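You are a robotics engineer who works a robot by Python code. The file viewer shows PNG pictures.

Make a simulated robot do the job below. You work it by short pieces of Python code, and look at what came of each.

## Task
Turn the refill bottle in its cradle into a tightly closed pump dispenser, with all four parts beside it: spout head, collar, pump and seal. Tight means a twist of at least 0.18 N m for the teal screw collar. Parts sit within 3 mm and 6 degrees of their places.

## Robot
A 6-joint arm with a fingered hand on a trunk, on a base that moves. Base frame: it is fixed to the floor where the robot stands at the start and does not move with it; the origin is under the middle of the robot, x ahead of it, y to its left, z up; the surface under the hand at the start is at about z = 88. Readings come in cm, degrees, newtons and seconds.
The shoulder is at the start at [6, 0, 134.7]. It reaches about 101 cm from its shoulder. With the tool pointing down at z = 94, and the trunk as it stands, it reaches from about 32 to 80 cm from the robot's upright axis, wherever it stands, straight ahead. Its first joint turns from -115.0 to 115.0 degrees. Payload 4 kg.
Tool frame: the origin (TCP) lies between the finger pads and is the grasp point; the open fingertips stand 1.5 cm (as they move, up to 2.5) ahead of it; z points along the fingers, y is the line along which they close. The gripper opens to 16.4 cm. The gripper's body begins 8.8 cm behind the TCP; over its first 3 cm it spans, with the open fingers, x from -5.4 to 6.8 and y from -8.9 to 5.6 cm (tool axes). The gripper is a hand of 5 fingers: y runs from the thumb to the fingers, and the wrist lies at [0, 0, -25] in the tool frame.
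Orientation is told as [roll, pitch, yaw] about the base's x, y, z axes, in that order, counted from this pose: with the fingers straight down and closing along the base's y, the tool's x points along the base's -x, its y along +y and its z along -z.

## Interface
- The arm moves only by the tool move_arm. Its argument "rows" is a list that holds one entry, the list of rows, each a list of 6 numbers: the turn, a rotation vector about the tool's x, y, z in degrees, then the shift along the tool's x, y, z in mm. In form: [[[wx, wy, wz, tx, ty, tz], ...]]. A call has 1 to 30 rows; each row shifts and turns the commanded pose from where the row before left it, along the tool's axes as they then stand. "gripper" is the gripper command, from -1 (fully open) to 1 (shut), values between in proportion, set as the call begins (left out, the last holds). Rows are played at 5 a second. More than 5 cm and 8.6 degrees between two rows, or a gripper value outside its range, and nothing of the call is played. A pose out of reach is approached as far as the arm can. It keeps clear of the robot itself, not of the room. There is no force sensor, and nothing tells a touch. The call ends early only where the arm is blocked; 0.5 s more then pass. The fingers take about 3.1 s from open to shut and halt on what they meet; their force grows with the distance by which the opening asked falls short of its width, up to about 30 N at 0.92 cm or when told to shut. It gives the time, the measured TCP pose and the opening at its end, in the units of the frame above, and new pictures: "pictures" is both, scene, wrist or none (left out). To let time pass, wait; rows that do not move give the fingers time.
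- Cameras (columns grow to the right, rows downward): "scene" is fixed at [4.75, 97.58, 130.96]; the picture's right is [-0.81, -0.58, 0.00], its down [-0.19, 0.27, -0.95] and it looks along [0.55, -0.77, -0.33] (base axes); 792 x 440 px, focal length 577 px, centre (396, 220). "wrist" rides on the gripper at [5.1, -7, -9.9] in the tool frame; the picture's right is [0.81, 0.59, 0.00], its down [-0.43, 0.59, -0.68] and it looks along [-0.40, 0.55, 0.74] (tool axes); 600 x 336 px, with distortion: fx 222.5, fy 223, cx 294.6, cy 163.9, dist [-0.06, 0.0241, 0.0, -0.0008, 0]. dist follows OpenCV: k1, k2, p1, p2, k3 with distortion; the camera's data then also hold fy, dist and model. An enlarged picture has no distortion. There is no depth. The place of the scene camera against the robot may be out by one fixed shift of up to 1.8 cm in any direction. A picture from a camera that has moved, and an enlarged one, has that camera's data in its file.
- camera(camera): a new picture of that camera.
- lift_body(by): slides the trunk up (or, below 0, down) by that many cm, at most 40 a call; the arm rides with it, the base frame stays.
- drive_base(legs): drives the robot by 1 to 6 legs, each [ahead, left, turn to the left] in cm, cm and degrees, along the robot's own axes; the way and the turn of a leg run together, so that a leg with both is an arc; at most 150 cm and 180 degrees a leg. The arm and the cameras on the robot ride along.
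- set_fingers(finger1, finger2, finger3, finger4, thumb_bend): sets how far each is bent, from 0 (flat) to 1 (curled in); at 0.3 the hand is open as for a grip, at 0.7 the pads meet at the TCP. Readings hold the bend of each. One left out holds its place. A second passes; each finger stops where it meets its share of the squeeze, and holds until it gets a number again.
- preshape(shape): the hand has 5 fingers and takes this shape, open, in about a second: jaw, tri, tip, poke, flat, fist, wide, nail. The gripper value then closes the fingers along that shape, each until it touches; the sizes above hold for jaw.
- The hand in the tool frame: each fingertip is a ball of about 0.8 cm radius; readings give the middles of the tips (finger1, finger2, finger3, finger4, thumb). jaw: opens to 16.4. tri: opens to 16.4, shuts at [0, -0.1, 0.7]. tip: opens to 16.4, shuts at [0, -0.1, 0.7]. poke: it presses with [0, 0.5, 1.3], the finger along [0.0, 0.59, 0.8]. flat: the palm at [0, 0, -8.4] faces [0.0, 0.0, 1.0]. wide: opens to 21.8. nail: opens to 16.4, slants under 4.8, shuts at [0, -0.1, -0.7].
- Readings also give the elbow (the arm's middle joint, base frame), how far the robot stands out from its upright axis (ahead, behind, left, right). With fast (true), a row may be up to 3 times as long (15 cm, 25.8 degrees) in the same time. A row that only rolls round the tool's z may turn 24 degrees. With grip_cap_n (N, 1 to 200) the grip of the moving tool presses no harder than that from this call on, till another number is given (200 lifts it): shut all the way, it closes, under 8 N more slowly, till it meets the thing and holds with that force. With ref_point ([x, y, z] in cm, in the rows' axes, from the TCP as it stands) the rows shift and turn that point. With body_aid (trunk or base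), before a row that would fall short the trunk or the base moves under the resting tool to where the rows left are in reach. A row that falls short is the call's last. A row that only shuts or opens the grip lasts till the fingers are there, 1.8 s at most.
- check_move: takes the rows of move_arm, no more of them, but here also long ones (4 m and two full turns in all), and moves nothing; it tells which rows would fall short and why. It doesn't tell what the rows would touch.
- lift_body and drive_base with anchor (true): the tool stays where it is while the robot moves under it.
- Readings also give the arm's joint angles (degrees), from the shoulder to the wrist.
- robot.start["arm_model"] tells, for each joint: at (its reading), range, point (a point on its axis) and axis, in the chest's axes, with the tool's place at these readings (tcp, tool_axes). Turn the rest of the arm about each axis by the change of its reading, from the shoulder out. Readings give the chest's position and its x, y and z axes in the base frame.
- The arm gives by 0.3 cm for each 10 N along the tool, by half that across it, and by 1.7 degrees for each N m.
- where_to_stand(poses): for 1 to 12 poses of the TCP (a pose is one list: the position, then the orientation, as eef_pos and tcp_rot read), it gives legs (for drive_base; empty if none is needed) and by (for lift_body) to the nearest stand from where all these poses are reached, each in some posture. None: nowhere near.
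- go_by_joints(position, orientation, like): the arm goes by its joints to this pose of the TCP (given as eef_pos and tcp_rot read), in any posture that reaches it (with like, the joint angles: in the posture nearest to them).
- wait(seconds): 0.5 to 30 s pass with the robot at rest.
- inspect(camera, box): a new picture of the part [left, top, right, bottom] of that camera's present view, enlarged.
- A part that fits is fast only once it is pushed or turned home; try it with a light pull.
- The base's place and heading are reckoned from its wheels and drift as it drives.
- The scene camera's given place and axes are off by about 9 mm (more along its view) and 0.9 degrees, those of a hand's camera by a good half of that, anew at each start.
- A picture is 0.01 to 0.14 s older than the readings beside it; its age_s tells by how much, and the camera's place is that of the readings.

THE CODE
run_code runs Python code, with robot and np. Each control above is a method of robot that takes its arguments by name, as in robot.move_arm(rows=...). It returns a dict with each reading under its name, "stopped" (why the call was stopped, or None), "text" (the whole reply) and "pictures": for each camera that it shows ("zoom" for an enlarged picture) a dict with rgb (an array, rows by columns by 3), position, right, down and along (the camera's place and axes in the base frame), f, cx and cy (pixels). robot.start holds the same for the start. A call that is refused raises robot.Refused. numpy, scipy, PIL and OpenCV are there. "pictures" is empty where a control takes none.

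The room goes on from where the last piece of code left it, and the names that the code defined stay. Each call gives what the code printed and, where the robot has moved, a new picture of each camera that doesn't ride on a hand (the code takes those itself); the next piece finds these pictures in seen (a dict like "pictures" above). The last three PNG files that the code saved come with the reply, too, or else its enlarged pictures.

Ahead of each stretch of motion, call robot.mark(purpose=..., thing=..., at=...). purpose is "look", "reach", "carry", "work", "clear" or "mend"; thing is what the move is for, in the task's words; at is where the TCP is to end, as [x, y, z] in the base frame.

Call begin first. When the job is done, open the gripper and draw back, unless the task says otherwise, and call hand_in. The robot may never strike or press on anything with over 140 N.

Request:
begin()

```text
The code runs in /workdir/runs/start0.
time: 0.0
eef_pos: [53.67, 5.09, 122.36]
tcp_rot: [0.0, 0.2, -0.1]
grip_width: 16.42
shape: jaw
bend: [0.3, 0.3, 0.3, 0.3, 0.3]
fingertips: [[8.52, -2.8, 0.63], [5.26, 7.25, 0.73], [-5.29, 7.32, 0.66], [-8.49, -2.76, 0.65], [0.01, -8.97, 0.72]]
joint angles: [-6.0, 14.6, 0.0, 111.1, 0.0, 54.4, -84.0]
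elbow: [18.79, 1.2, 167.9]
trunk travel left (down, up): [-87.5, 11.5]
robot x, y, heading: [-0.04, 0.18, -0.2]
stands out: [63.3, 30.8, 30.8, 30.8]
chest position: [0.21, 0.21, 134.71]
chest axes: [[1.0, 0.0, -0.0012], [0.0, 1.0, -0.001], [0.0012, 0.001, 1.0]]
at 0 s; pictures: scene
```

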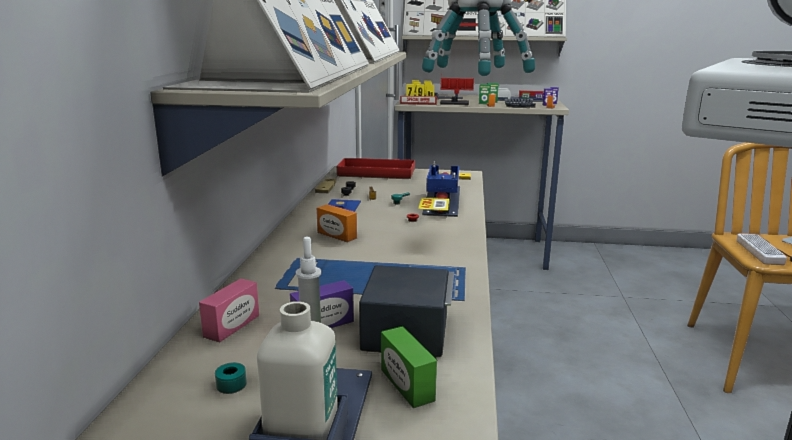

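```python
import numpy as np
from PIL import Image
print(robot.start.keys())
print(robot.start['arm_model'])
r=robot.camera(camera='wrist')
p=r['pictures']['wrist']
print({k:v for k,v in p.items() if k!='rgb'})
Image.fromarray(p['rgb']).resize((1200,672),Image.LANCZOS).save('w0.png')
r=robot.inspect(camera='scene',box=[180,220,450,440])
p=r['pictures']['zoom']
print({k:v for k,v in p.items() if k!='rgb'}, p['rgb'].shape)
Image.fromarray(p['rgb']).save('z0.png')
r=robot.inspect(camera='scene',box=[300,140,500,260])
p=r['pictures']['zoom']
Image.fromarray(p['rgb']).save('z1.png')
print({k:v for k,v in robot.start['pictures']['scene'].items() if k!='rgb'})
```

```text
dict_keys(['stopped', 'text', 'time', 'eef_pos', 'tcp_rot', 'grip_width', 'shape', 'bend', 'fingertips', 'joint angles', 'elbow', 'trunk travel left (down, up)', 'robot x, y, heading', 'stands out', 'chest position', 'chest axes', 'pictures', 'arm_model'])
{'at': [-5.97, 14.57, 0.0, 111.07, -0.01, 54.36, -84.02], 'range': [[-112.0, 112.0], [-18.0, 155.0], [0.0, 0.0], [2.0, 147.0], [-164.0, 164.0], [-81.0, 81.0], [-172.0, 172.0]], 'point': [[5.85, -0.13, -9.96], [5.83, -0.14, 0.04], [8.47, 0.13, 10.29], [18.37, 1.14, 33.22], [31.09, 2.48, 28.87], [53.33, 4.82, 12.88], [53.34, 4.83, 5.88]], 'axis': [[0.0012, 0.001, -1.0], [-0.1041, 0.9946, 0.0009], [0.0, 0.0, 0.0], [-0.1041, 0.9946, 0.0009], [0.8091, 0.0852, -0.5815], [-0.1041, 0.9946, 0.0008], [0.0014, 0.001, -1.0]], 'slides': [False, False, False, False, False, False, False], 'tcp': [53.36, 4.84, -12.12], 'tool_axes': [[-1.0, 0.0, -0.0014], [0.0, 1.0, 0.001], [0.0014, 0.001, -1.0]]}
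{'position': array([ 48.68,  -1.7 , 132.25]), 'right': array([-0.8094,  0.5873, -0.    ]), 'down': array([0.4324, 0.5958, 0.6768]), 'along': array([ 0.3974,  0.5479, -0.7361]), 'f': 222.5, 'cx': 294.6, 'cy': 163.9, 'fy': 223.0, 'dist': array([-0.06  ,  0.0241,  0.    , -0.0008,  0.    ]), 'model': 'radial', 'age_s': 0.049}
{'position': array([  4.75,  97.58, 130.96]), 'right': array([-0.8137, -0.5813,  0.    ]), 'down': array([-0.1896,  0.2655, -0.9453]), 'along': array([ 0.5495, -0.7692, -0.3262]), 'f': 1154.4, 'cx': 558.0, 'cy': 0.0, 'age_s': 0.044} (440, 792, 3)
{'position': array([  4.75,  97.58, 130.96]), 'right': array([-0.8137, -0.5813,  0.    ]), 'down': array([-0.1896,  0.2655, -0.9453]), 'along': array([ 0.5495, -0.7692, -0.3262]), 'f': 577.2, 'cx': 396.0, 'cy': 220.0, 'age_s': 0.044}
at 0 s; pictures: w0.png, z0.png, z1.png
```

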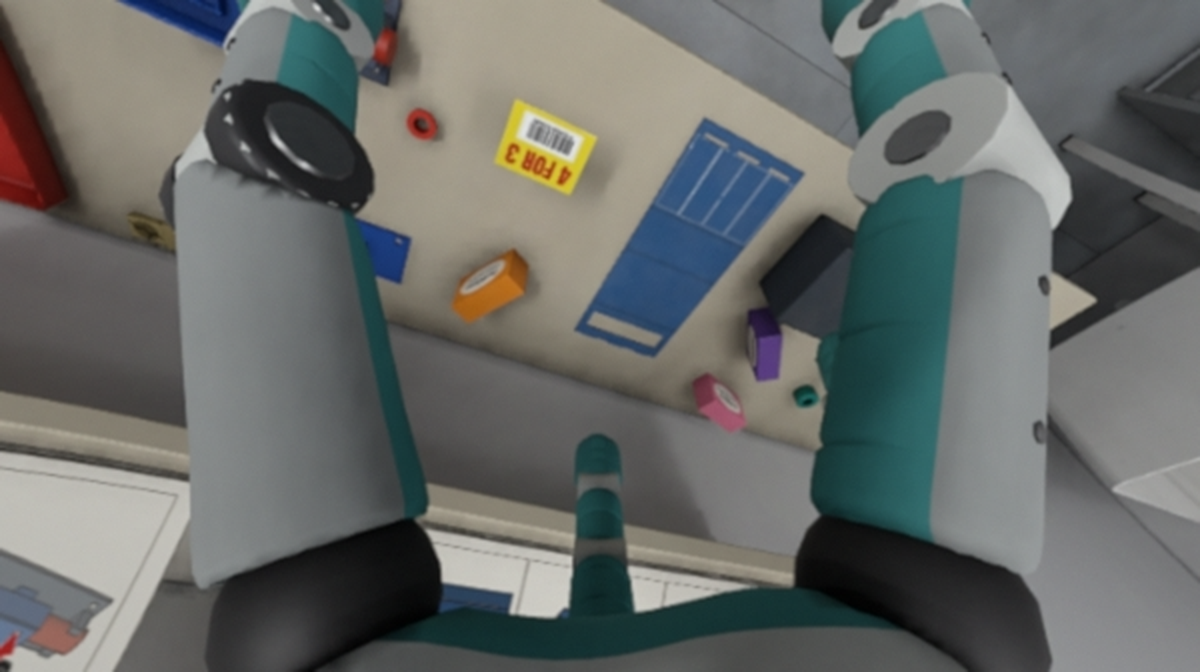

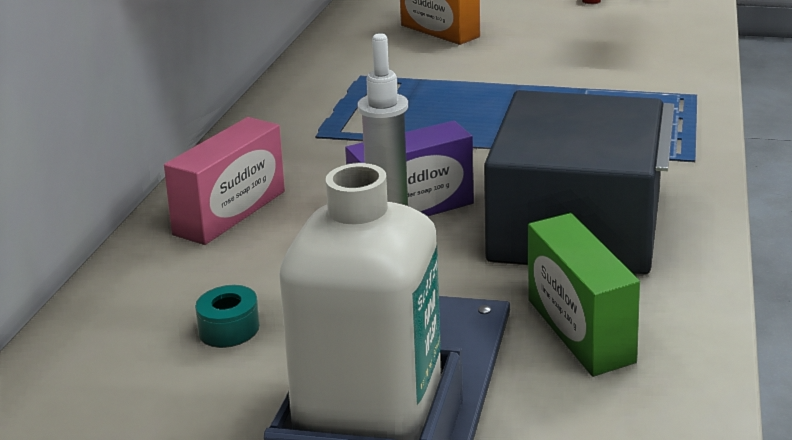

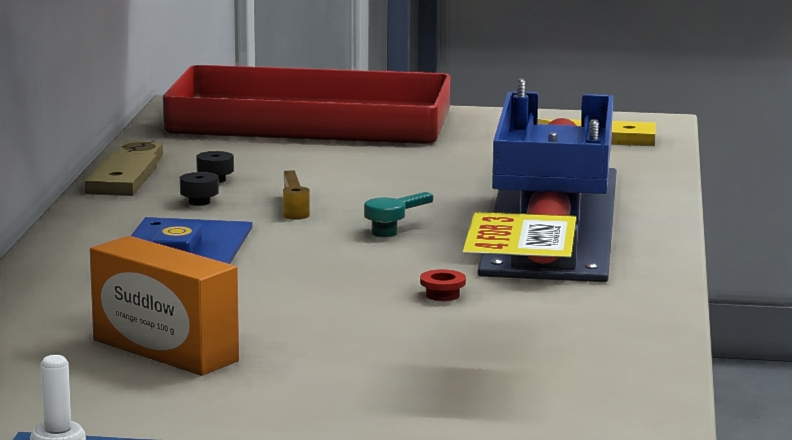

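```python
import cv2
S0=robot.start['pictures']['scene']; W0=robot.camera(camera='wrist')['pictures']['wrist']
def ray(p,u,v):
    f=p['f']; fy=p.get('fy',f)
    if 'dist' in p and p['dist'] is not None:
        K=np.array([[f,0,p['cx']],[0,fy,p['cy']],[0,0,1.]])
        x,y=cv2.undistortPoints(np.array([[[u,v]]],float),K,np.array(p['dist'],float))[0,0]
    else:
        x=(u-p['cx'])/f; y=(v-p['cy'])/fy
    d=np.array(p['along'])+x*np.array(p['right'])+y*np.array(p['down'])
    return np.array(p['position'],float),d/np.linalg.norm(d)
def onz(p,u,v,z):
    o,d=ray(p,u,v); return o+d*(z-o[2])/d[2]
def tri(*rs):
    A=np.zeros((3,3));b=np.zeros(3)
    for o,d in rs:
        M=np.eye(3)-np.outer(d,d);A+=M;b+=M@o
    x=np.linalg.solve(A,b)
    return x,[float(np.linalg.norm(np.cross(x-o,d))) for o,d in rs]
def proj(p,X):
    X=np.array(X,float)-np.array(p['position'])
    z=X@np.array(p['along']);x=X@np.array(p['right'])/z;y=X@np.array(p['down'])/z
    if 'dist' in p and p['dist'] is not None:
        k1,k2,p1,p2,k3=p['dist'];r2=x*x+y*y;s=1+k1*r2+k2*r2*r2+k3*r2**3
        x,y=x*s+2*p1*x*y+p2*(r2+2*x*x), y*s+p1*(r2+2*y*y)+2*p2*x*y
    return np.array([p['cx']+p['f']*x,p['cy']+p.get('fy',p['f'])*y])
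np.set_printoptions(precision=2,suppress=True)
print('seal',tri(ray(S0,412,216),ray(W0,211,62)))
print('label',tri(ray(S0,431,199),ray(W0,273,73)))
print('collar',tri(ray(S0,230.5,371),ray(W0,403,199)))
for n,(u,v) in dict(seal=(412,220),head=(397,204),collar=(231,388),edge1=(483,171),edge2=(497,439),wall=(80,439)).items():
    print(n,onz(S0,u,v,88))
def zoom(cam,box,name):
    p=robot.inspect(camera=cam,box=box)['pictures']['zoom']
    Image.fromarray(p['rgb']).save(name); return p
Z1=zoom('scene',[370,175,460,230],'a.png')
Z2=zoom('scene',[230,225,390,335],'b.png')
Z3=zoom('scene',[195,320,400,440],'c.png')
```

```text
seal (array([69.15,  0.4 , 91.3 ]), [0.753371723350637, 0.753371723350619])
label (array([59.81,  7.09, 98.28]), [1.1903773185731867, 1.190377318573189])
collar (array([53.9 , 60.83, 91.17]), [1.1598135233269262, 1.1598135233269504])
seal [74.15 -5.84 88.  ]
head [ 83.99 -13.77  88.  ]
collar [56.68 60.02 88.  ]
edge1 [ 82.12 -56.02  88.  ]
edge2 [25.78 49.27 88.  ]
wall [62.65 75.61 88.  ]
at 0 s; pictures: a.png, b.png, c.png
```

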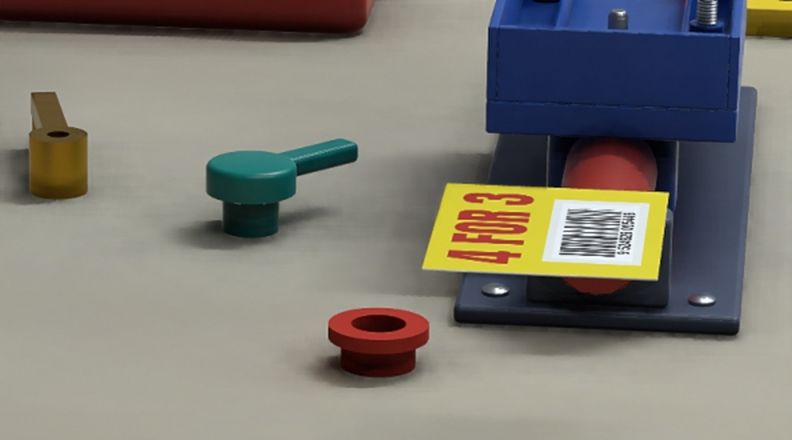

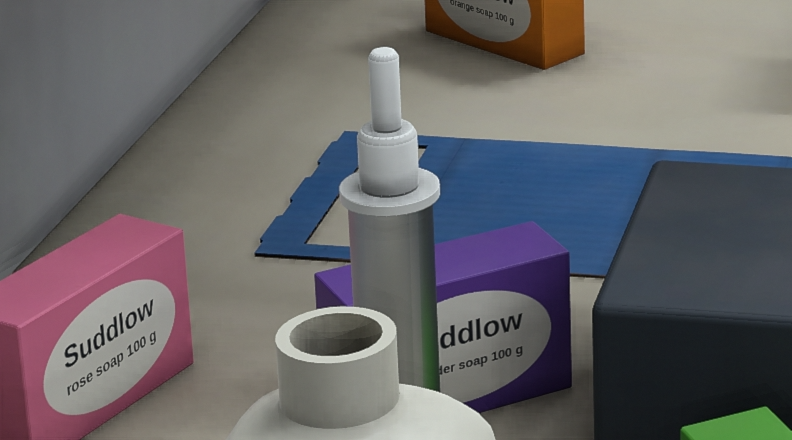

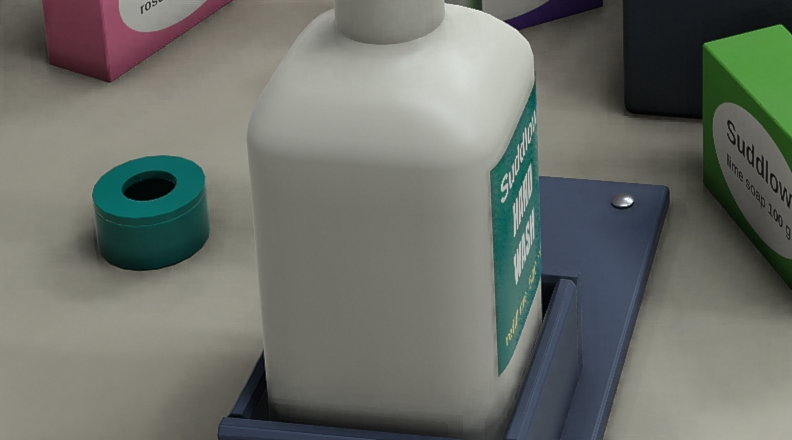

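```python
Za=zoom('wrist',[340,100,460,230],'a.png')
Zb=zoom('wrist',[170,0,350,120],'b.png')
Zc=zoom('scene',[380,180,510,270],'c.png')
```

```text
at 0 s; pictures: a.png, b.png, c.png
```

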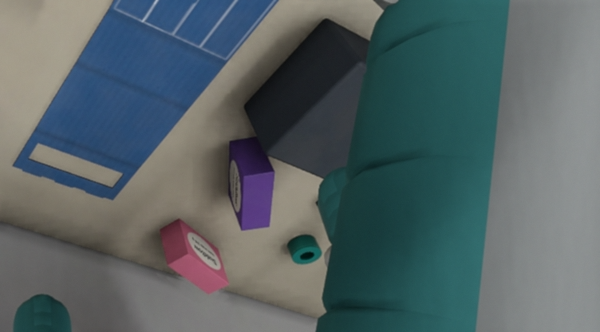

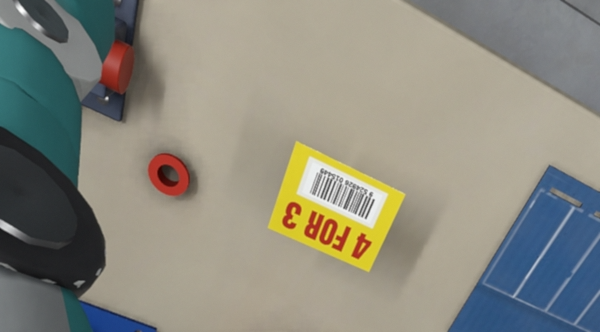

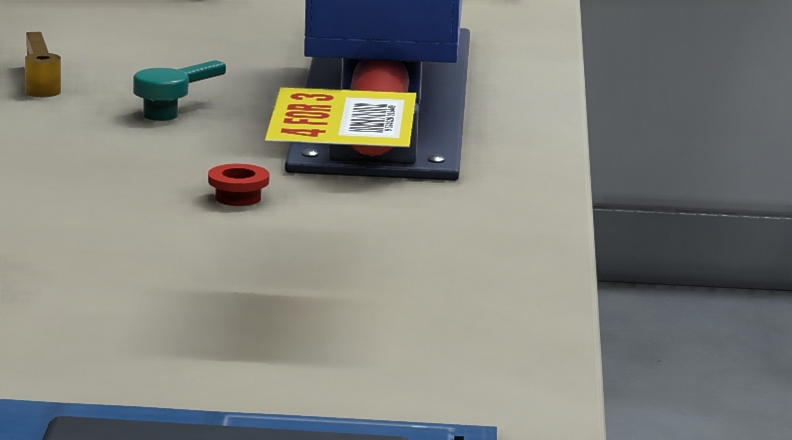

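```python
def enh(p,name,lo,hi,scale=1.5):
    a=p['rgb'].astype(float)
    a=cv2.GaussianBlur(a,(0,0),0.8)
    a=np.clip((a-lo)/(hi-lo),0,1)*255
    im=Image.fromarray(a.astype(np.uint8)); im=im.resize((int(im.width*scale),int(im.height*scale)),Image.LANCZOS); im.save(name)
Zb=robot.inspect(camera='wrist',box=[180,10,360,140])['pictures']['zoom']
print(Zb['rgb'][170,260],Zc['rgb'][260,400])
enh(Zb,'a.png',110,190,2)
Zc=robot.inspect(camera='scene',box=[370,170,500,270])['pictures']['zoom']
enh(Zc,'b.png',110,180)
```

```text
[205 168  53] [172 170 156]
at 0 s; pictures: a.png, b.png
```

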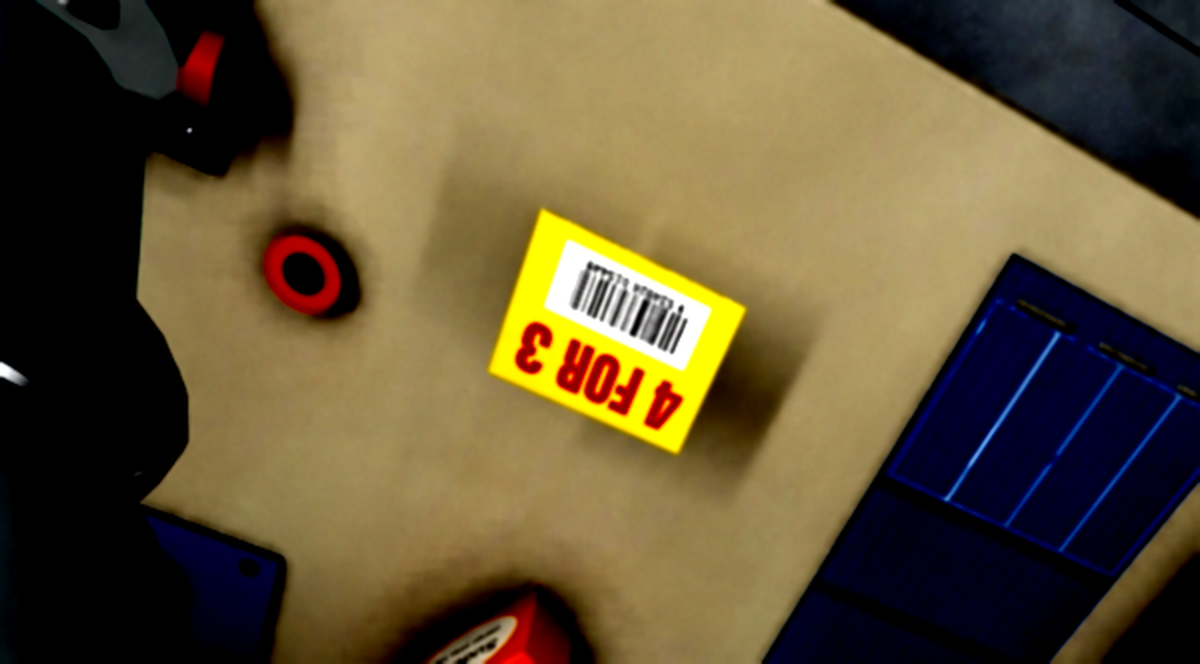

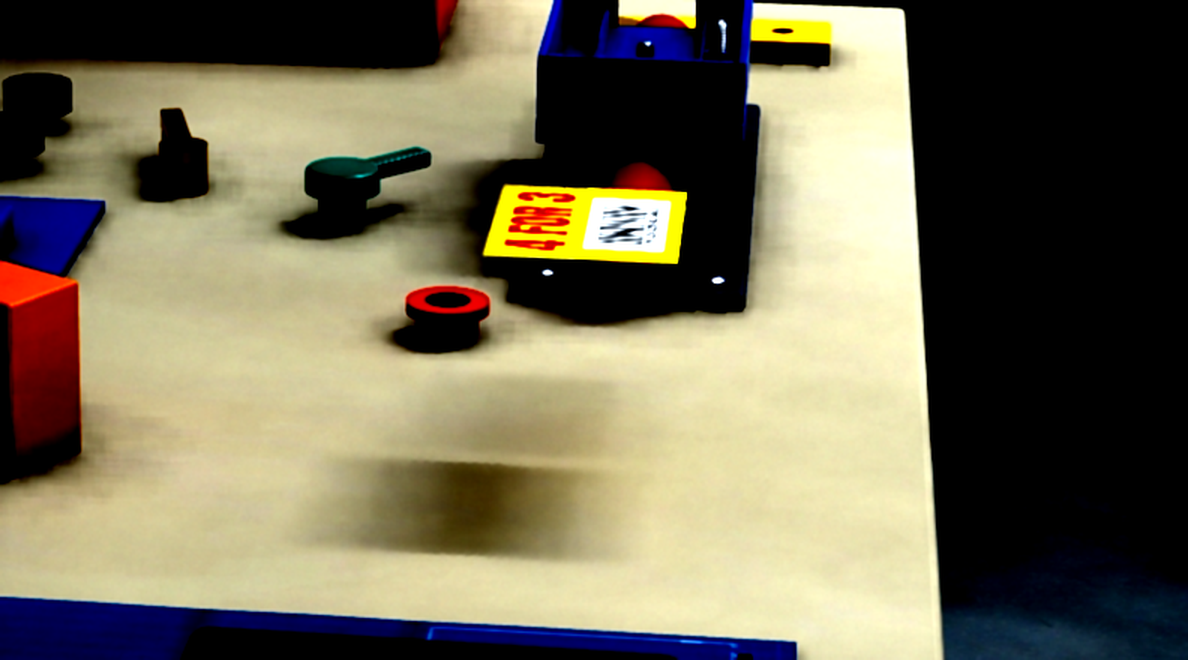

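```python
n=np.array([0.882,0.472,0]);n/=np.linalg.norm(n);t=np.array([-n[1],n[0],0])
def nt(X): return np.array([X@n,X@t,X[2]])
def onn(p,u,v,dn):
    o,d=ray(p,u,v); return o+d*(dn-o@n)/(d@n)
def ont(p,u,v,dt):
    o,d=ray(p,u,v); return o+d*(dt-o@t)/(d@t)
print('cam',nt(S0['position']))
for nm,(u,v) in dict(wall1=(80,439),wall2=(339,163),fr1=(497,439),fr2=(483,171),bot=(298,425),bot_c1=(263,432),collar=(231,385),seal=(412,220),head=(397,204),pinkL=(204,337),greenF=(415,407),greenB=(382,380),blackFL=(361,351),blackFR=(444,356),purple=(353,320),orange=(348,241)).items():
    X=onz(S0,u,v,88.5);print(nm,X,nt(X))
X=onn(S0,152,93,90);print('shelf at wall',X,nt(X))
for uv in [(320,95),(405,52)]:
    Y=onz(S0,*uv,X[2]);print('shelf front',nt(Y))
Y=ont(S0,320,95,nt(X)[1]);print(nt(Y))
Z1=zoom('scene',[240,0,420,100],'a.png')
Z2=zoom('scene',[395,0,575,110],'b.png')
Z3=zoom('wrist',[0,200,300,336],'c.png')
```

```text
cam [ 50.23  83.79 130.96]
wall1 [61.98 75.87 88.5 ] [90.44 37.65 88.5 ]
wall2 [123.02 -37.    88.5 ] [ 91.01 -90.66  88.5 ]
fr1 [25.53 49.83 88.5 ] [46.02 31.89 88.5 ]
fr2 [ 81.22 -54.23  88.5 ] [ 46.02 -86.13  88.5 ]
bot [44.54 60.62 88.5 ] [67.87 32.43 88.5 ]
bot_c1 [46.83 63.67 88.5 ] [71.33 34.04 88.5 ]
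collar [56.57 60.05 88.5 ] [78.21 26.26 88.5 ]
seal [73.34 -4.64 88.5 ] [ 62.47 -38.7   88.5 ]
head [ 83.07 -12.47  88.5 ] [ 67.35 -50.19  88.5 ]
pinkL [68.85 54.78 88.5 ] [86.55 15.81 88.5 ]
greenF [35.72 50.43 88.5 ] [55.29 27.61 88.5 ]
greenB [42.04 48.39 88.5 ] [59.9  22.82 88.5 ]
blackFL [48.39 44.68 88.5 ] [63.75 16.56 88.5 ]
blackFR [38.56 39.18 88.5 ] [52.49 16.35 88.5 ]
purple [54.77 38.66 88.5 ] [66.54  8.24 88.5 ]
orange [76.61 13.84 88.5 ] [ 74.07 -23.95  88.5 ]
shelf at wall [ 72.37  55.5  122.41] [ 90.    14.79 122.41]
shelf front [ 68.61  14.09 122.41]
shelf front [ 70.03 -89.24 122.41]
[ 68.43  14.79 122.5 ]
at 0 s; pictures: a.png, b.png, c.png
```

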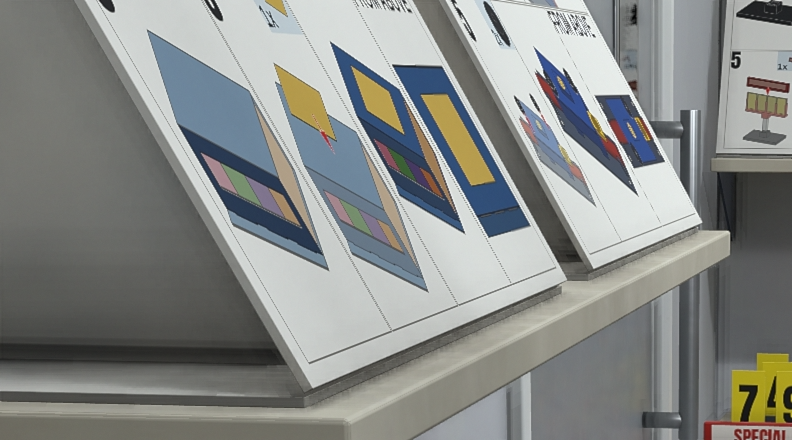

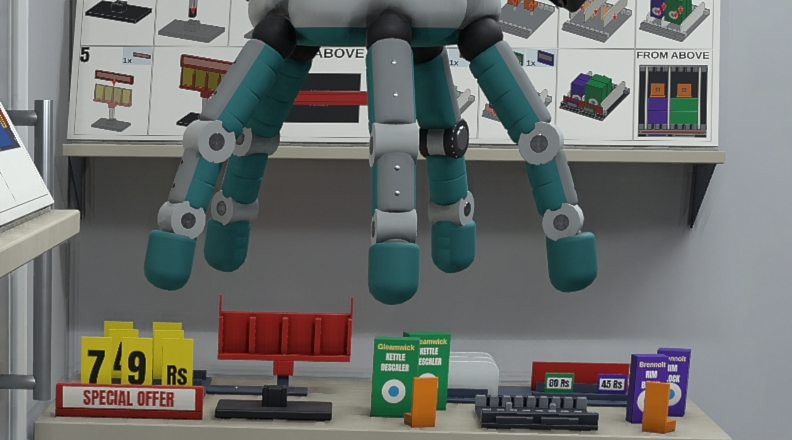

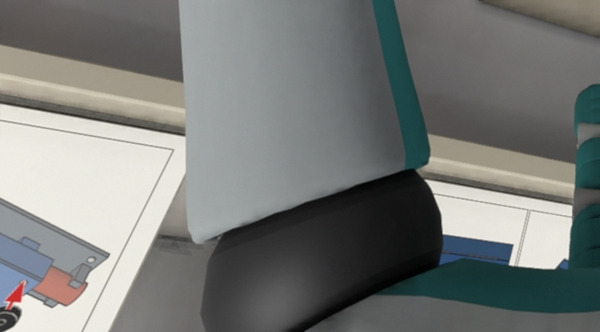

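```python
for nm,(u,v,z) in dict(a=(532,72,0),b=(560,47,0),c=(598,120,0),d=(530,170,0),tablecorner=(548,150,88.5),tf=(302,1,88.5),w=(556,245,88)).items():
    X=onz(W0,u,v,z);print(nm,X,nt(X))
Z3=zoom('wrist',[420,0,600,200],'c.png')
Z1=zoom('wrist',[480,140,600,336],'b.png')
from scipy.spatial.transform import Rotation as Rot
R0=np.diag([-1.,1,-1])
def Rof(rpy): return Rot.from_euler('xyz',rpy,degrees=True).as_matrix()@R0
st=robot.start
R=Rof(st['tcp_rot']);P=np.array(st['eef_pos'])
print(R, R@np.array([5.1,-7,-9.9])+P, W0['position'])
for f in st['fingertips']:
    X=P+R@np.array(f);print(X,proj(Z2,X),Z2['f']*0.8/np.linalg.norm(X-Z2['position']),proj(W0,X))
```

```text
a [-39.85 120.08   0.  ] [ 21.52 124.68   0.  ]
b [-51.46 112.22   0.  ] [  7.58 123.22   0.  ]
c [-76.18 187.76   0.  ] [ 21.42 201.49   0.  ]
d [-40.29 221.92   0.  ] [ 69.18 214.68   0.  ]
tablecorner [15.56 65.93 88.5 ] [44.83 50.78 88.5 ]
tf [50.26  2.57 88.5 ] [ 45.53 -21.45  88.5 ]
w [  9.41 135.32  88.  ] [ 72.14 114.87  88.  ]
[[-1.  0. -0.]
 [ 0.  1.  0.]
 [ 0.  0. -1.]] [ 48.59  -1.9  132.28] [ 48.68  -1.7  132.25]
[ 45.14   2.3  121.76] [567.83 311.35] 17.777660417319428 [425.91   6.15]
[ 48.42  12.35 121.65] [389.33 328.81] 19.195391800124757 [414.73 179.32]
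[ 58.97  12.4  121.68] [166.67 313.64] 18.21504921612487 [294.05 228.43]
[ 62.15   2.32 121.68] [225.57 293.35] 16.54847710783183 [172.47 179.14]
[ 53.64  -3.88 121.64] [450.53 294.06] 16.343244711162985 [161.86   4.99]
at 0 s; pictures: c.png, b.png
```

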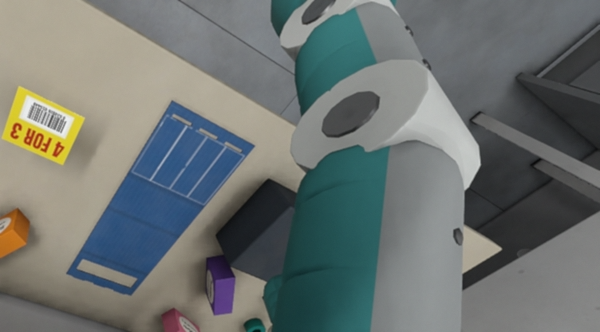

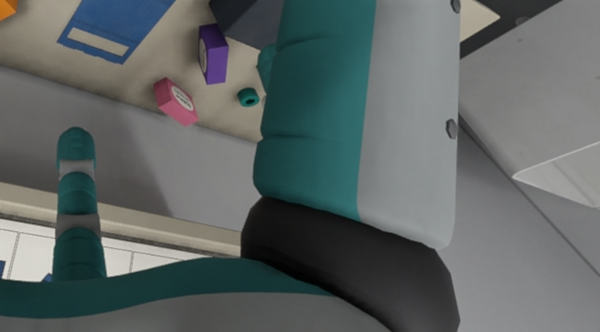

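```python
def zoom(cam,box,name=None,scale=None):
    r=robot.inspect(camera=cam,box=[int(round(b)) for b in box]);p=r['pictures']['zoom']
    if name:
        im=Image.fromarray(p['rgb'])
        s=scale or (2 if cam=='wrist' else 1.5)
        im.resize((int(im.width*s),int(im.height*s)),Image.BICUBIC).save(name); p['s']=s
    return p
A1=zoom('scene',[270,185,480,302],'a.png')
A2=zoom('wrist',[190,30,420,190],'b.png')
A3=zoom('wrist',[190,190,420,320],'c.png')
for p in (A1,A2,A3): print({k:v for k,v in p.items() if k!='rgb'})
```

```text
{'position': array([  4.75,  97.58, 130.96]), 'right': array([-0.81, -0.58,  0.  ]), 'down': array([-0.19,  0.27, -0.95]), 'along': array([ 0.55, -0.77, -0.33]), 'f': 2170.6, 'cx': 475.0, 'cy': 131.6, 'age_s': 0.044, 's': 1.5}
{'position': array([ 48.68,  -1.7 , 132.25]), 'right': array([-0.81,  0.59, -0.  ]), 'down': array([0.43, 0.6 , 0.68]), 'along': array([ 0.4 ,  0.55, -0.74]), 'f': 449.0, 'cx': 277.5, 'cy': 278.2, 'age_s': 0.049, 's': 2}
{'position': array([ 48.68,  -1.7 , 132.25]), 'right': array([-0.81,  0.59, -0.  ]), 'down': array([0.43, 0.6 , 0.68]), 'along': array([ 0.4 ,  0.55, -0.74]), 'f': 545.7, 'cx': 272.5, 'cy': -64.0, 'age_s': 0.049, 's': 2}
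at 0 s; pictures: a.png, b.png, c.png
```

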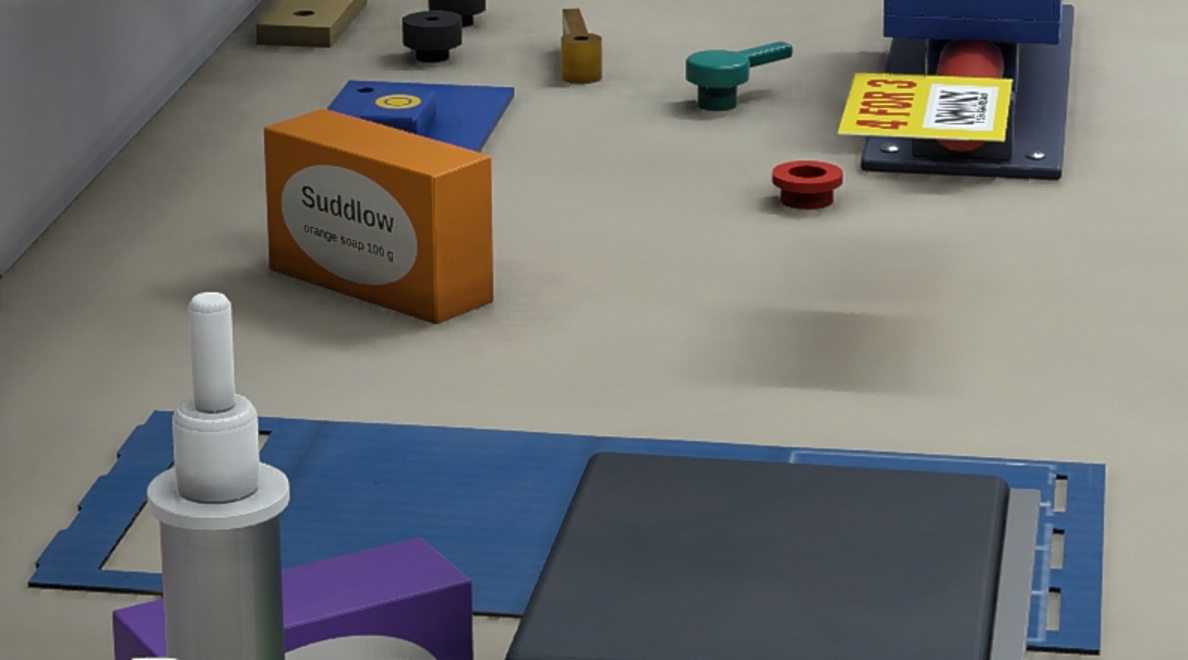

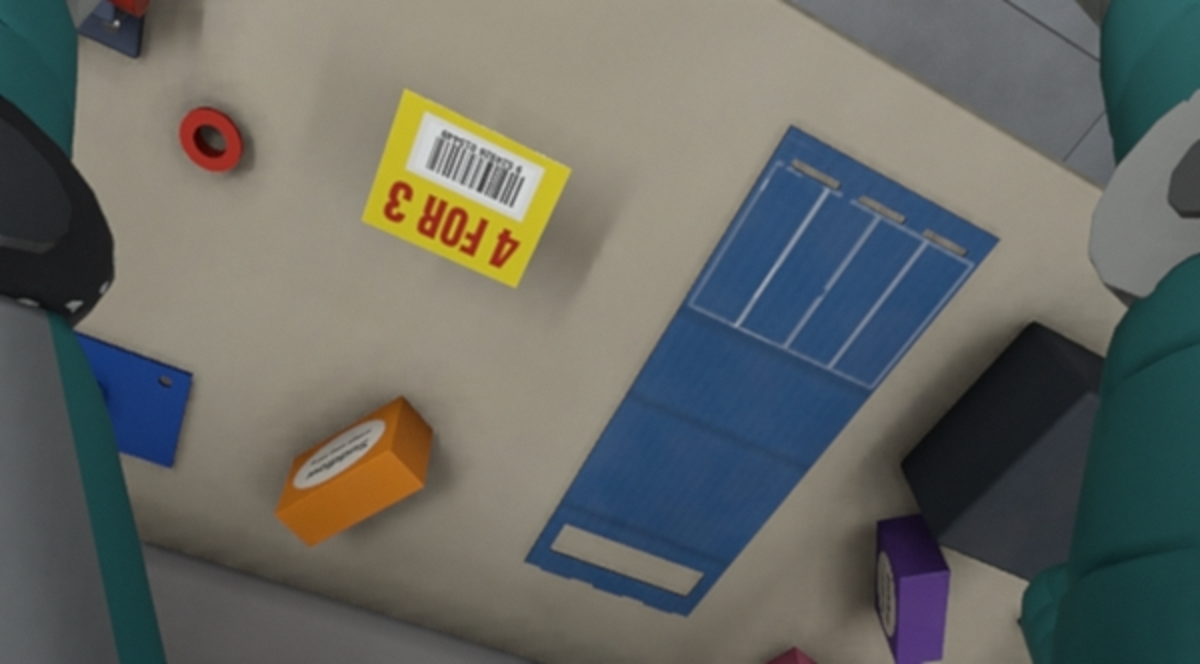

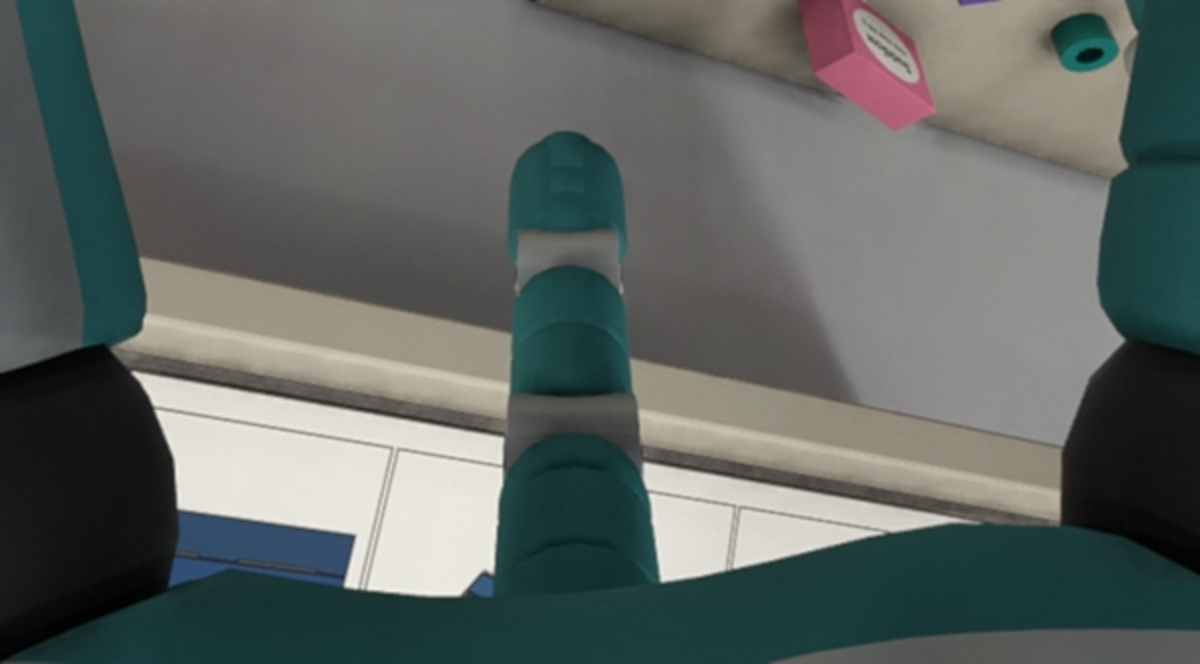

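```python
from scipy.optimize import least_squares
CAMT=np.array([5.1,-7,-9.9])
def Rc(p): 
    M=np.array([p['right'],p['down'],p['along']],float).T
    U,_,V=np.linalg.svd(M);return U@V
def corr(p,c,kind):
    # c: rotvec(deg) and shift(cm), both in the camera's own axes
    M=Rc(p);M2=M@Rot.from_rotvec(np.radians(c[:3])).as_matrix()
    q={k:v for k,v in p.items()}
    q['position']=np.array(p['position'],float)+M@c[3:6];q['right'],q['down'],q['along']=M2.T
    return q
def kind(p): return 'S' if abs(p['position'][2]-130.96)<0.05 and p['down'][2]<-0.9 else 'W'
OBS=[]  # (name,pic,u,v,sigma)
def add(nm,p,u,v,sig=1.5):
    s=p.get('s',1);OBS.append((nm,p,u/s,v/s,sig/s*1.0))
for nm,a,b in [('L1',(855,73),(362,219)),('L2',(838,133),(516,288)),('L3',(1013,79),(405,89)),('L4',(1005,141),(571,168)),('seal',(807,171),(210,139)),
  ('T1',(1105,464),(792,125)),('T2',(1100,652),(999,240)),('T3',(155,411),(526,560)),('T4',(28,583),(688,615)),
  ('O1',(265,127),(310,545)),('O2',(324,109),(277,514)),('O3',(491,156),(390,450)),('O4',(434,177),(424,487)),('TO5',(493,301),(403,396)),('TO6',(437,322),(433,432)),('riv',(890,149),(116,22))]:
    add(nm,A1,*a,3);add(nm,A2,*b,3)
add('collar',S0,230.5,370.5,1);add('collar',A3,1090,54,3)
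KN={}
for i,(f,uv) in enumerate(zip(st['fingertips'],[(573,274),(393,285),(168,272),(226,255.5),(453,257)])):
    KN['f%d'%i]=P+R@np.array(f);add('f%d'%i,Z2,*uv,3)
def solve(OBS,KN,verbose=True,ztab=(88,1.0)):
    names=sorted({o[0] for o in OBS if o[0] not in KN})
    x0=[np.zeros(12),[88.]]
    for nm in names:
        x0.append(tri(*[ray(o[1],o[2],o[3]) for o in OBS if o[0]==nm])[0])
    x0=np.concatenate(x0)
    def res(x):
        pts=dict(KN);pts.update({nm:x[13+3*i:16+3*i] for i,nm in enumerate(names)})
        r=[x[0:3]/0.55,x[3:6]/np.array([.5,.5,.8]),x[6:9]/0.32,x[9:12]/0.33,[(x[12]-ztab[0])/ztab[1]]]
        cache={}
        for nm,p,u,v,sg in OBS:
            if id(p) not in cache: cache[id(p)]=corr(p,x[:6] if kind(p)=='S' else x[6:12],0)
            r.append((proj(cache[id(p)],pts[nm])-[u,v])/sg)
        for nm in names:
            if nm.startswith('T'): r.append([(pts[nm][2]-x[12]-(0 if nm.startswith('TO') else 0.1))/0.1])
        return np.concatenate(r)
    s=least_squares(res,x0);x=s.x
    cov=np.linalg.inv(s.jac.T@s.jac);sd=np.sqrt(np.diag(cov))
    pts={nm:x[13+3*i:16+3*i] for i,nm in enumerate(names)}
    if verbose:
        print('cost',s.cost,len(s.fun));print('S',x[:6],sd[:6]);print('W',x[6:12],sd[6:12]);print('ztab',x[12],sd[12])
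        for i,nm in enumerate(names): print(nm,pts[nm],nt(pts[nm]),sd[13+3*i:16+3*i])
    return x[:6],x[6:12],x[12],pts
cS,cW,ZT,PT=solve(OBS,KN)
def C(p): return corr(p,cS if kind(p)=='S' else cW,0)
def rayd(p,u,v): s=p.get('s',1);return ray(C(p),u/s,v/s)
def onzd(p,u,v,z): s=p.get('s',1);return onz(C(p),u/s,v/s,z)
print('head base',nt(onzd(A1,717,105,ZT)),onzd(A1,717,105,ZT))
print('seal base',onzd(A1,807,201,ZT))
for uv in [(497,439),(483,171),(80,439),(339,163)]: print(nt(onzd(S0,*uv,ZT)))
for z in (119,120,121,122,123):
    print(z,[nt(onzd(S0,*uv,z))[:2] for uv in [(320,95),(405,52),(152,93)]],[nt(onzd(A3,*uv,z))[:2] for uv in [(150,316),(1060,492)]])
```

```text
cost 5.940716518930527 97
S [-0.49  0.05 -0.45  0.1   0.79  0.47] [0.19 0.21 0.22 0.36 0.35 0.58]
W [-0.27 -0.14  0.23 -0.14  0.15  0.09] [0.24 0.28 0.22 0.3  0.24 0.22]
ztab 88.79088162586628 0.25210020437054376
L1 [64.01  5.71 96.04] [ 59.13 -25.17  96.04] [0.27 0.34 0.23]
L2 [60.74 11.76 96.1 ] [ 59.1  -18.29  96.1 ] [0.25 0.33 0.22]
L3 [59.19  3.11 96.1 ] [ 53.66 -25.19  96.1 ] [0.24 0.34 0.22]
L4 [55.92  9.08 96.08] [ 53.59 -18.38  96.08] [0.23 0.33 0.21]
O1 [80.71 18.01 93.99] [ 79.65 -22.2   93.99] [0.38 0.35 0.26]
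O2 [80.41 15.27 94.01] [ 78.1  -24.48  94.01] [0.37 0.36 0.26]
O3 [72.3  15.77 94.03] [ 71.19 -20.21  94.03] [0.32 0.34 0.24]
O4 [72.45 18.63 94.04] [ 72.67 -17.76  94.04] [0.32 0.34 0.24]
T1 [48.12 15.62 88.9 ] [49.8  -8.93 88.9 ] [0.22 0.35 0.25]
T2 [42.17 26.61 88.89] [49.74  3.56 88.89] [0.23 0.36 0.25]
T3 [74.47 30.05 88.89] [79.84 -8.64 88.89] [0.37 0.35 0.26]
T4 [68.57 41.   88.9 ] [79.8  3.8 88.9] [0.36 0.35 0.27]
TO5 [72.26 15.85 88.77] [ 71.19 -20.12  88.77] [0.34 0.36 0.26]
TO6 [72.47 18.63 88.8 ] [ 72.69 -17.77  88.8 ] [0.34 0.35 0.26]
collar [53.73 61.64 90.84] [76.46 28.99 90.84] [0.37 0.41 0.33]
riv [69.26 -5.08 89.24] [ 58.67 -37.16  89.24] [0.33 0.41 0.3 ]
seal [69.58  0.29 89.76] [ 61.48 -32.57  89.76] [0.32 0.38 0.28]
head base [ 66.3  -43.1   88.79] [78.8  -6.72 88.79]
seal base [69.21  0.84 88.79]
[45.83 33.87 88.79]
[ 46.11 -76.54  88.79]
[88.33 39.84 88.79]
[ 88.22 -79.16  88.79]
119 [array([72.22,  0.24]), array([  72.23, -107.04]), array([96.92,  2.69])] [array([ 72.55, -21.69]), array([72.46, 10.04])]
120 [array([70.22,  7.78]), array([ 70.23, -89.81]), array([92.69, 10.01])] [array([ 70.27, -21.9 ]), array([70.19,  7.44])]
121 [array([68.23, 15.31]), array([ 68.24, -72.57]), array([88.47, 17.32])] [array([ 68.  , -22.11]), array([67.92,  4.83])]
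122 [array([66.23, 22.85]), array([ 66.24, -55.34]), array([84.24, 24.64])] [array([ 65.72, -22.33]), array([65.65,  2.23])]
123 [array([64.24, 30.38]), array([ 64.24, -38.1 ]), array([80.01, 31.95])] [array([ 63.45, -22.54]), array([63.38, -0.37])]
at 0 s; pictures: none, as the robot has not moved
```

```python
from scipy.spatial.transform import Slerp
from scipy.interpolate import CubicSpline, PchipInterpolator
def XY(nn,tt,z): return nn*n+tt*t+np.array([0,0,z])
STATE={'r':robot.start}
def pose():
    r=STATE['r'];return np.array(r['eef_pos'],float),Rof(r['tcp_rot'])
def show(r):
    STATE['r']=r
    print({k:r.get(k) for k in ('stopped','time','eef_pos','tcp_rot','grip_width','bend','joint angles','robot x, y, heading')},'nt',nt(np.array(r['eef_pos'])))
    return r
def mkrows(wps,R1=None,step=3.0,astep=7.0,ease=True,P0=None,R0_=None,minrows=2,rspan=(0,1)):
    P_,R_=pose()
    if P0 is not None:P_=np.array(P0,float)
    if R0_ is not None:R_=R0_
    if R1 is None:R1=R_
    pts=np.array([P_]+[np.array(w,float) for w in wps])
    d=np.r_[0,np.cumsum(np.linalg.norm(np.diff(pts,axis=0),axis=1)+1e-6)]
    f=PchipInterpolator(d,pts,axis=0)
    ss=np.linspace(0,d[-1],400);q=f(ss);L=np.r_[0,np.cumsum(np.linalg.norm(np.diff(q,axis=0),axis=1)+1e-9)]
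    rv=Rot.from_matrix(R_.T@R1).as_rotvec();ang=np.degrees(np.linalg.norm(rv))/(rspan[1]-rspan[0])
    k=1.35 if ease else 1
    N=max(minrows,int(np.ceil(k*L[-1]/step)),int(np.ceil(k*ang/astep)))
    u=np.arange(1,N+1)/N
    if ease:
        a=0.25;v=1/(1-a)
        u=np.where(u<a,v*u*u/(2*a),np.where(u>1-a,1-v*(1-u)**2/(2*a),v*(u-a/2)))
    rows=[];Pp,Rp=P_,R_
    for ui in u:
        Pn=f(np.interp(ui*L[-1],L,ss));w=np.clip((ui-rspan[0])/(rspan[1]-rspan[0]),0,1)
        Rn=R_@Rot.from_rotvec(rv*w).as_matrix()
        rows.append([float(x) for x in np.r_[np.degrees(Rot.from_matrix(Rp.T@Rn).as_rotvec()),10*Rp.T@(Pn-Pp)]]);Pp,Rp=Pn,Rn
    return rows
def go(wps,rpy=None,grip=None,pics=None,extra=0,cap=None,**k):
    rows=mkrows(wps,None if rpy is None else Rof(rpy),**k)+[[0]*6]*extra
    assert len(rows)<=30,len(rows)
    kw={}
    if grip is not None:kw['gripper']=float(grip)
    if pics:kw['pictures']=pics
    if cap is not None:kw['grip_cap_n']=cap
    return show(robot.move_arm(rows=[rows],**kw))
def g_of(w): return 1-2*w/16.4
def save(p,name,s=2):
    im=Image.fromarray(p['rgb']);im.resize((int(im.width*s),int(im.height*s)),Image.BICUBIC).save(name);p['s']=s;return p
def tips(r=None):
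    r=r or STATE['r'];P_=np.array(r['eef_pos']);R_=Rof(r['tcp_rot']);return np.array([P_+R_@np.array(f) for f in r['fingertips']])
tgt=XY(57.5,-32.5,103)
robot.mark(purpose='reach',thing='seal',at=[69.5,0.3,90.3])
r=go([tgt],rpy=[0,0,-27],grip=g_of(5.5),pics='both',step=2.8)
print(tgt,r['fingertips'])
W1=save(r['pictures']['wrist'],'a.png')
B1=zoom('scene',[330,0,600,230],'b.png')
```

```text
{'stopped': None, 'time': 3.6, 'eef_pos': [65.94, -1.56, 103.21], 'tcp_rot': [0.3, 0.0, -26.9], 'grip_width': 5.47, 'bend': [0.57, 0.57, 0.57, 0.56, 0.57], 'joint angles': [1.7, 48.8, 0.0, 87.8, 0.4, 43.1, -65.2], 'robot x, y, heading': [-0.04, 0.18, -0.2]} nt [ 57.4  -32.49 103.21]
[ 66.03  -1.52 103.  ] [[3.36, -1.0, 0.73], [2.07, 2.87, 0.62], [-2.12, 2.96, 0.57], [-3.49, -1.13, 0.68], [-0.04, -3.59, 0.77]]
at 4 s; pictures: scene, a.png, b.png
```

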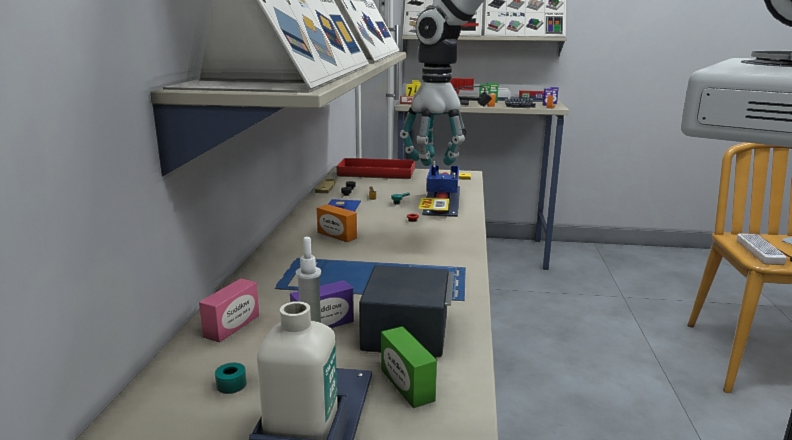

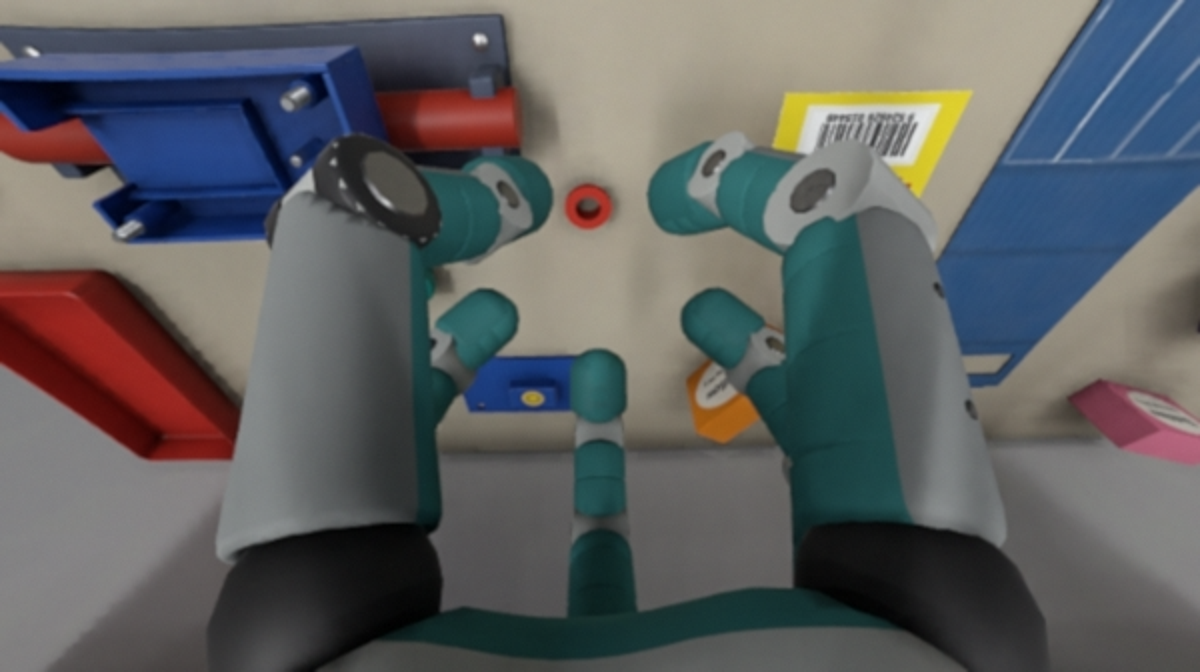

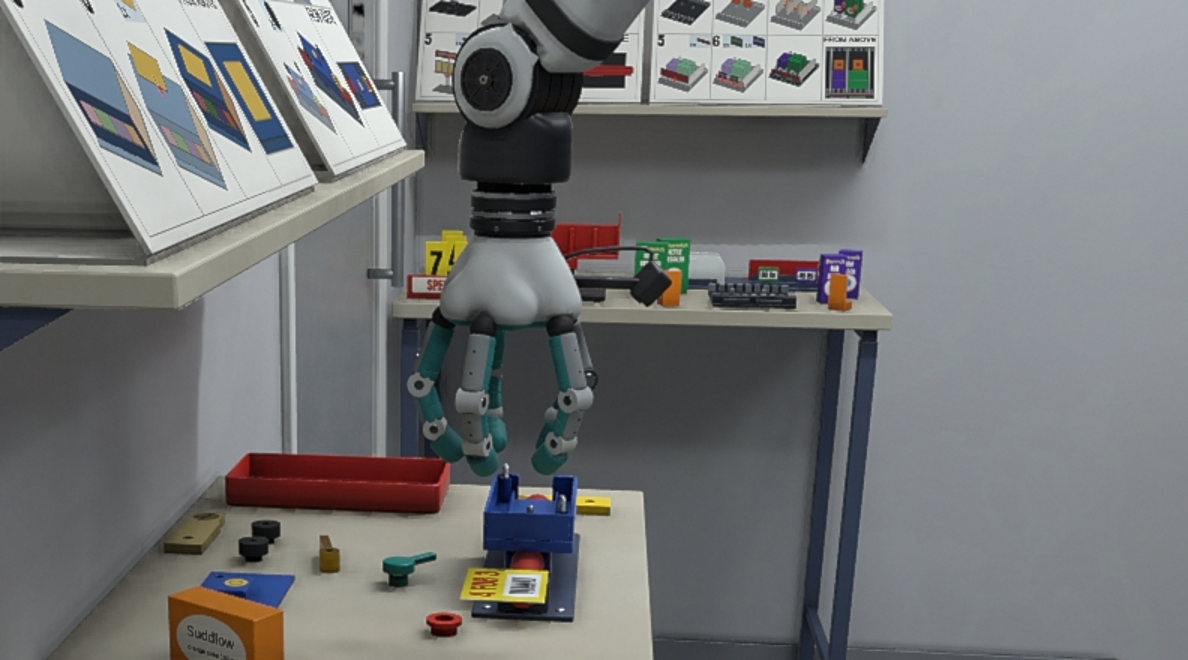

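```python
R1=STATE['r']
B2=zoom('wrist',[220,60,380,220],'a.png')
B3=zoom('wrist',[200,0,520,130],'b.png')
B4=zoom('scene',[380,135,480,225],'c.png')
for X in tips(): print(proj(C(B2),X)*2, B2['f']*2*0.8/np.linalg.norm(X-B2['position']),proj(C(B4),X)*1.5,B4['f']*1.5*0.8/np.linalg.norm(X-B4['position']))
print(proj(C(B2),PT['seal'])*2)
```

```text
[768.8  189.59] 59.701164783904964 [714.89 190.66] 28.773338751118498
[814.02 422.4 ] 49.80578359001054 [569.51 190.48] 29.005262973317933
[596.52 532.66] 45.510434662525114 [491.48 157.08] 28.170054142265734
[372.78 421.99] 49.7112636970327 [591.85 137.51] 27.442110907169756
[430.88 181.81] 59.987850517662565 [728.31 157.4 ] 27.792999811066135
[586.87 190.65]
at 4 s; pictures: a.png, b.png, c.png
```

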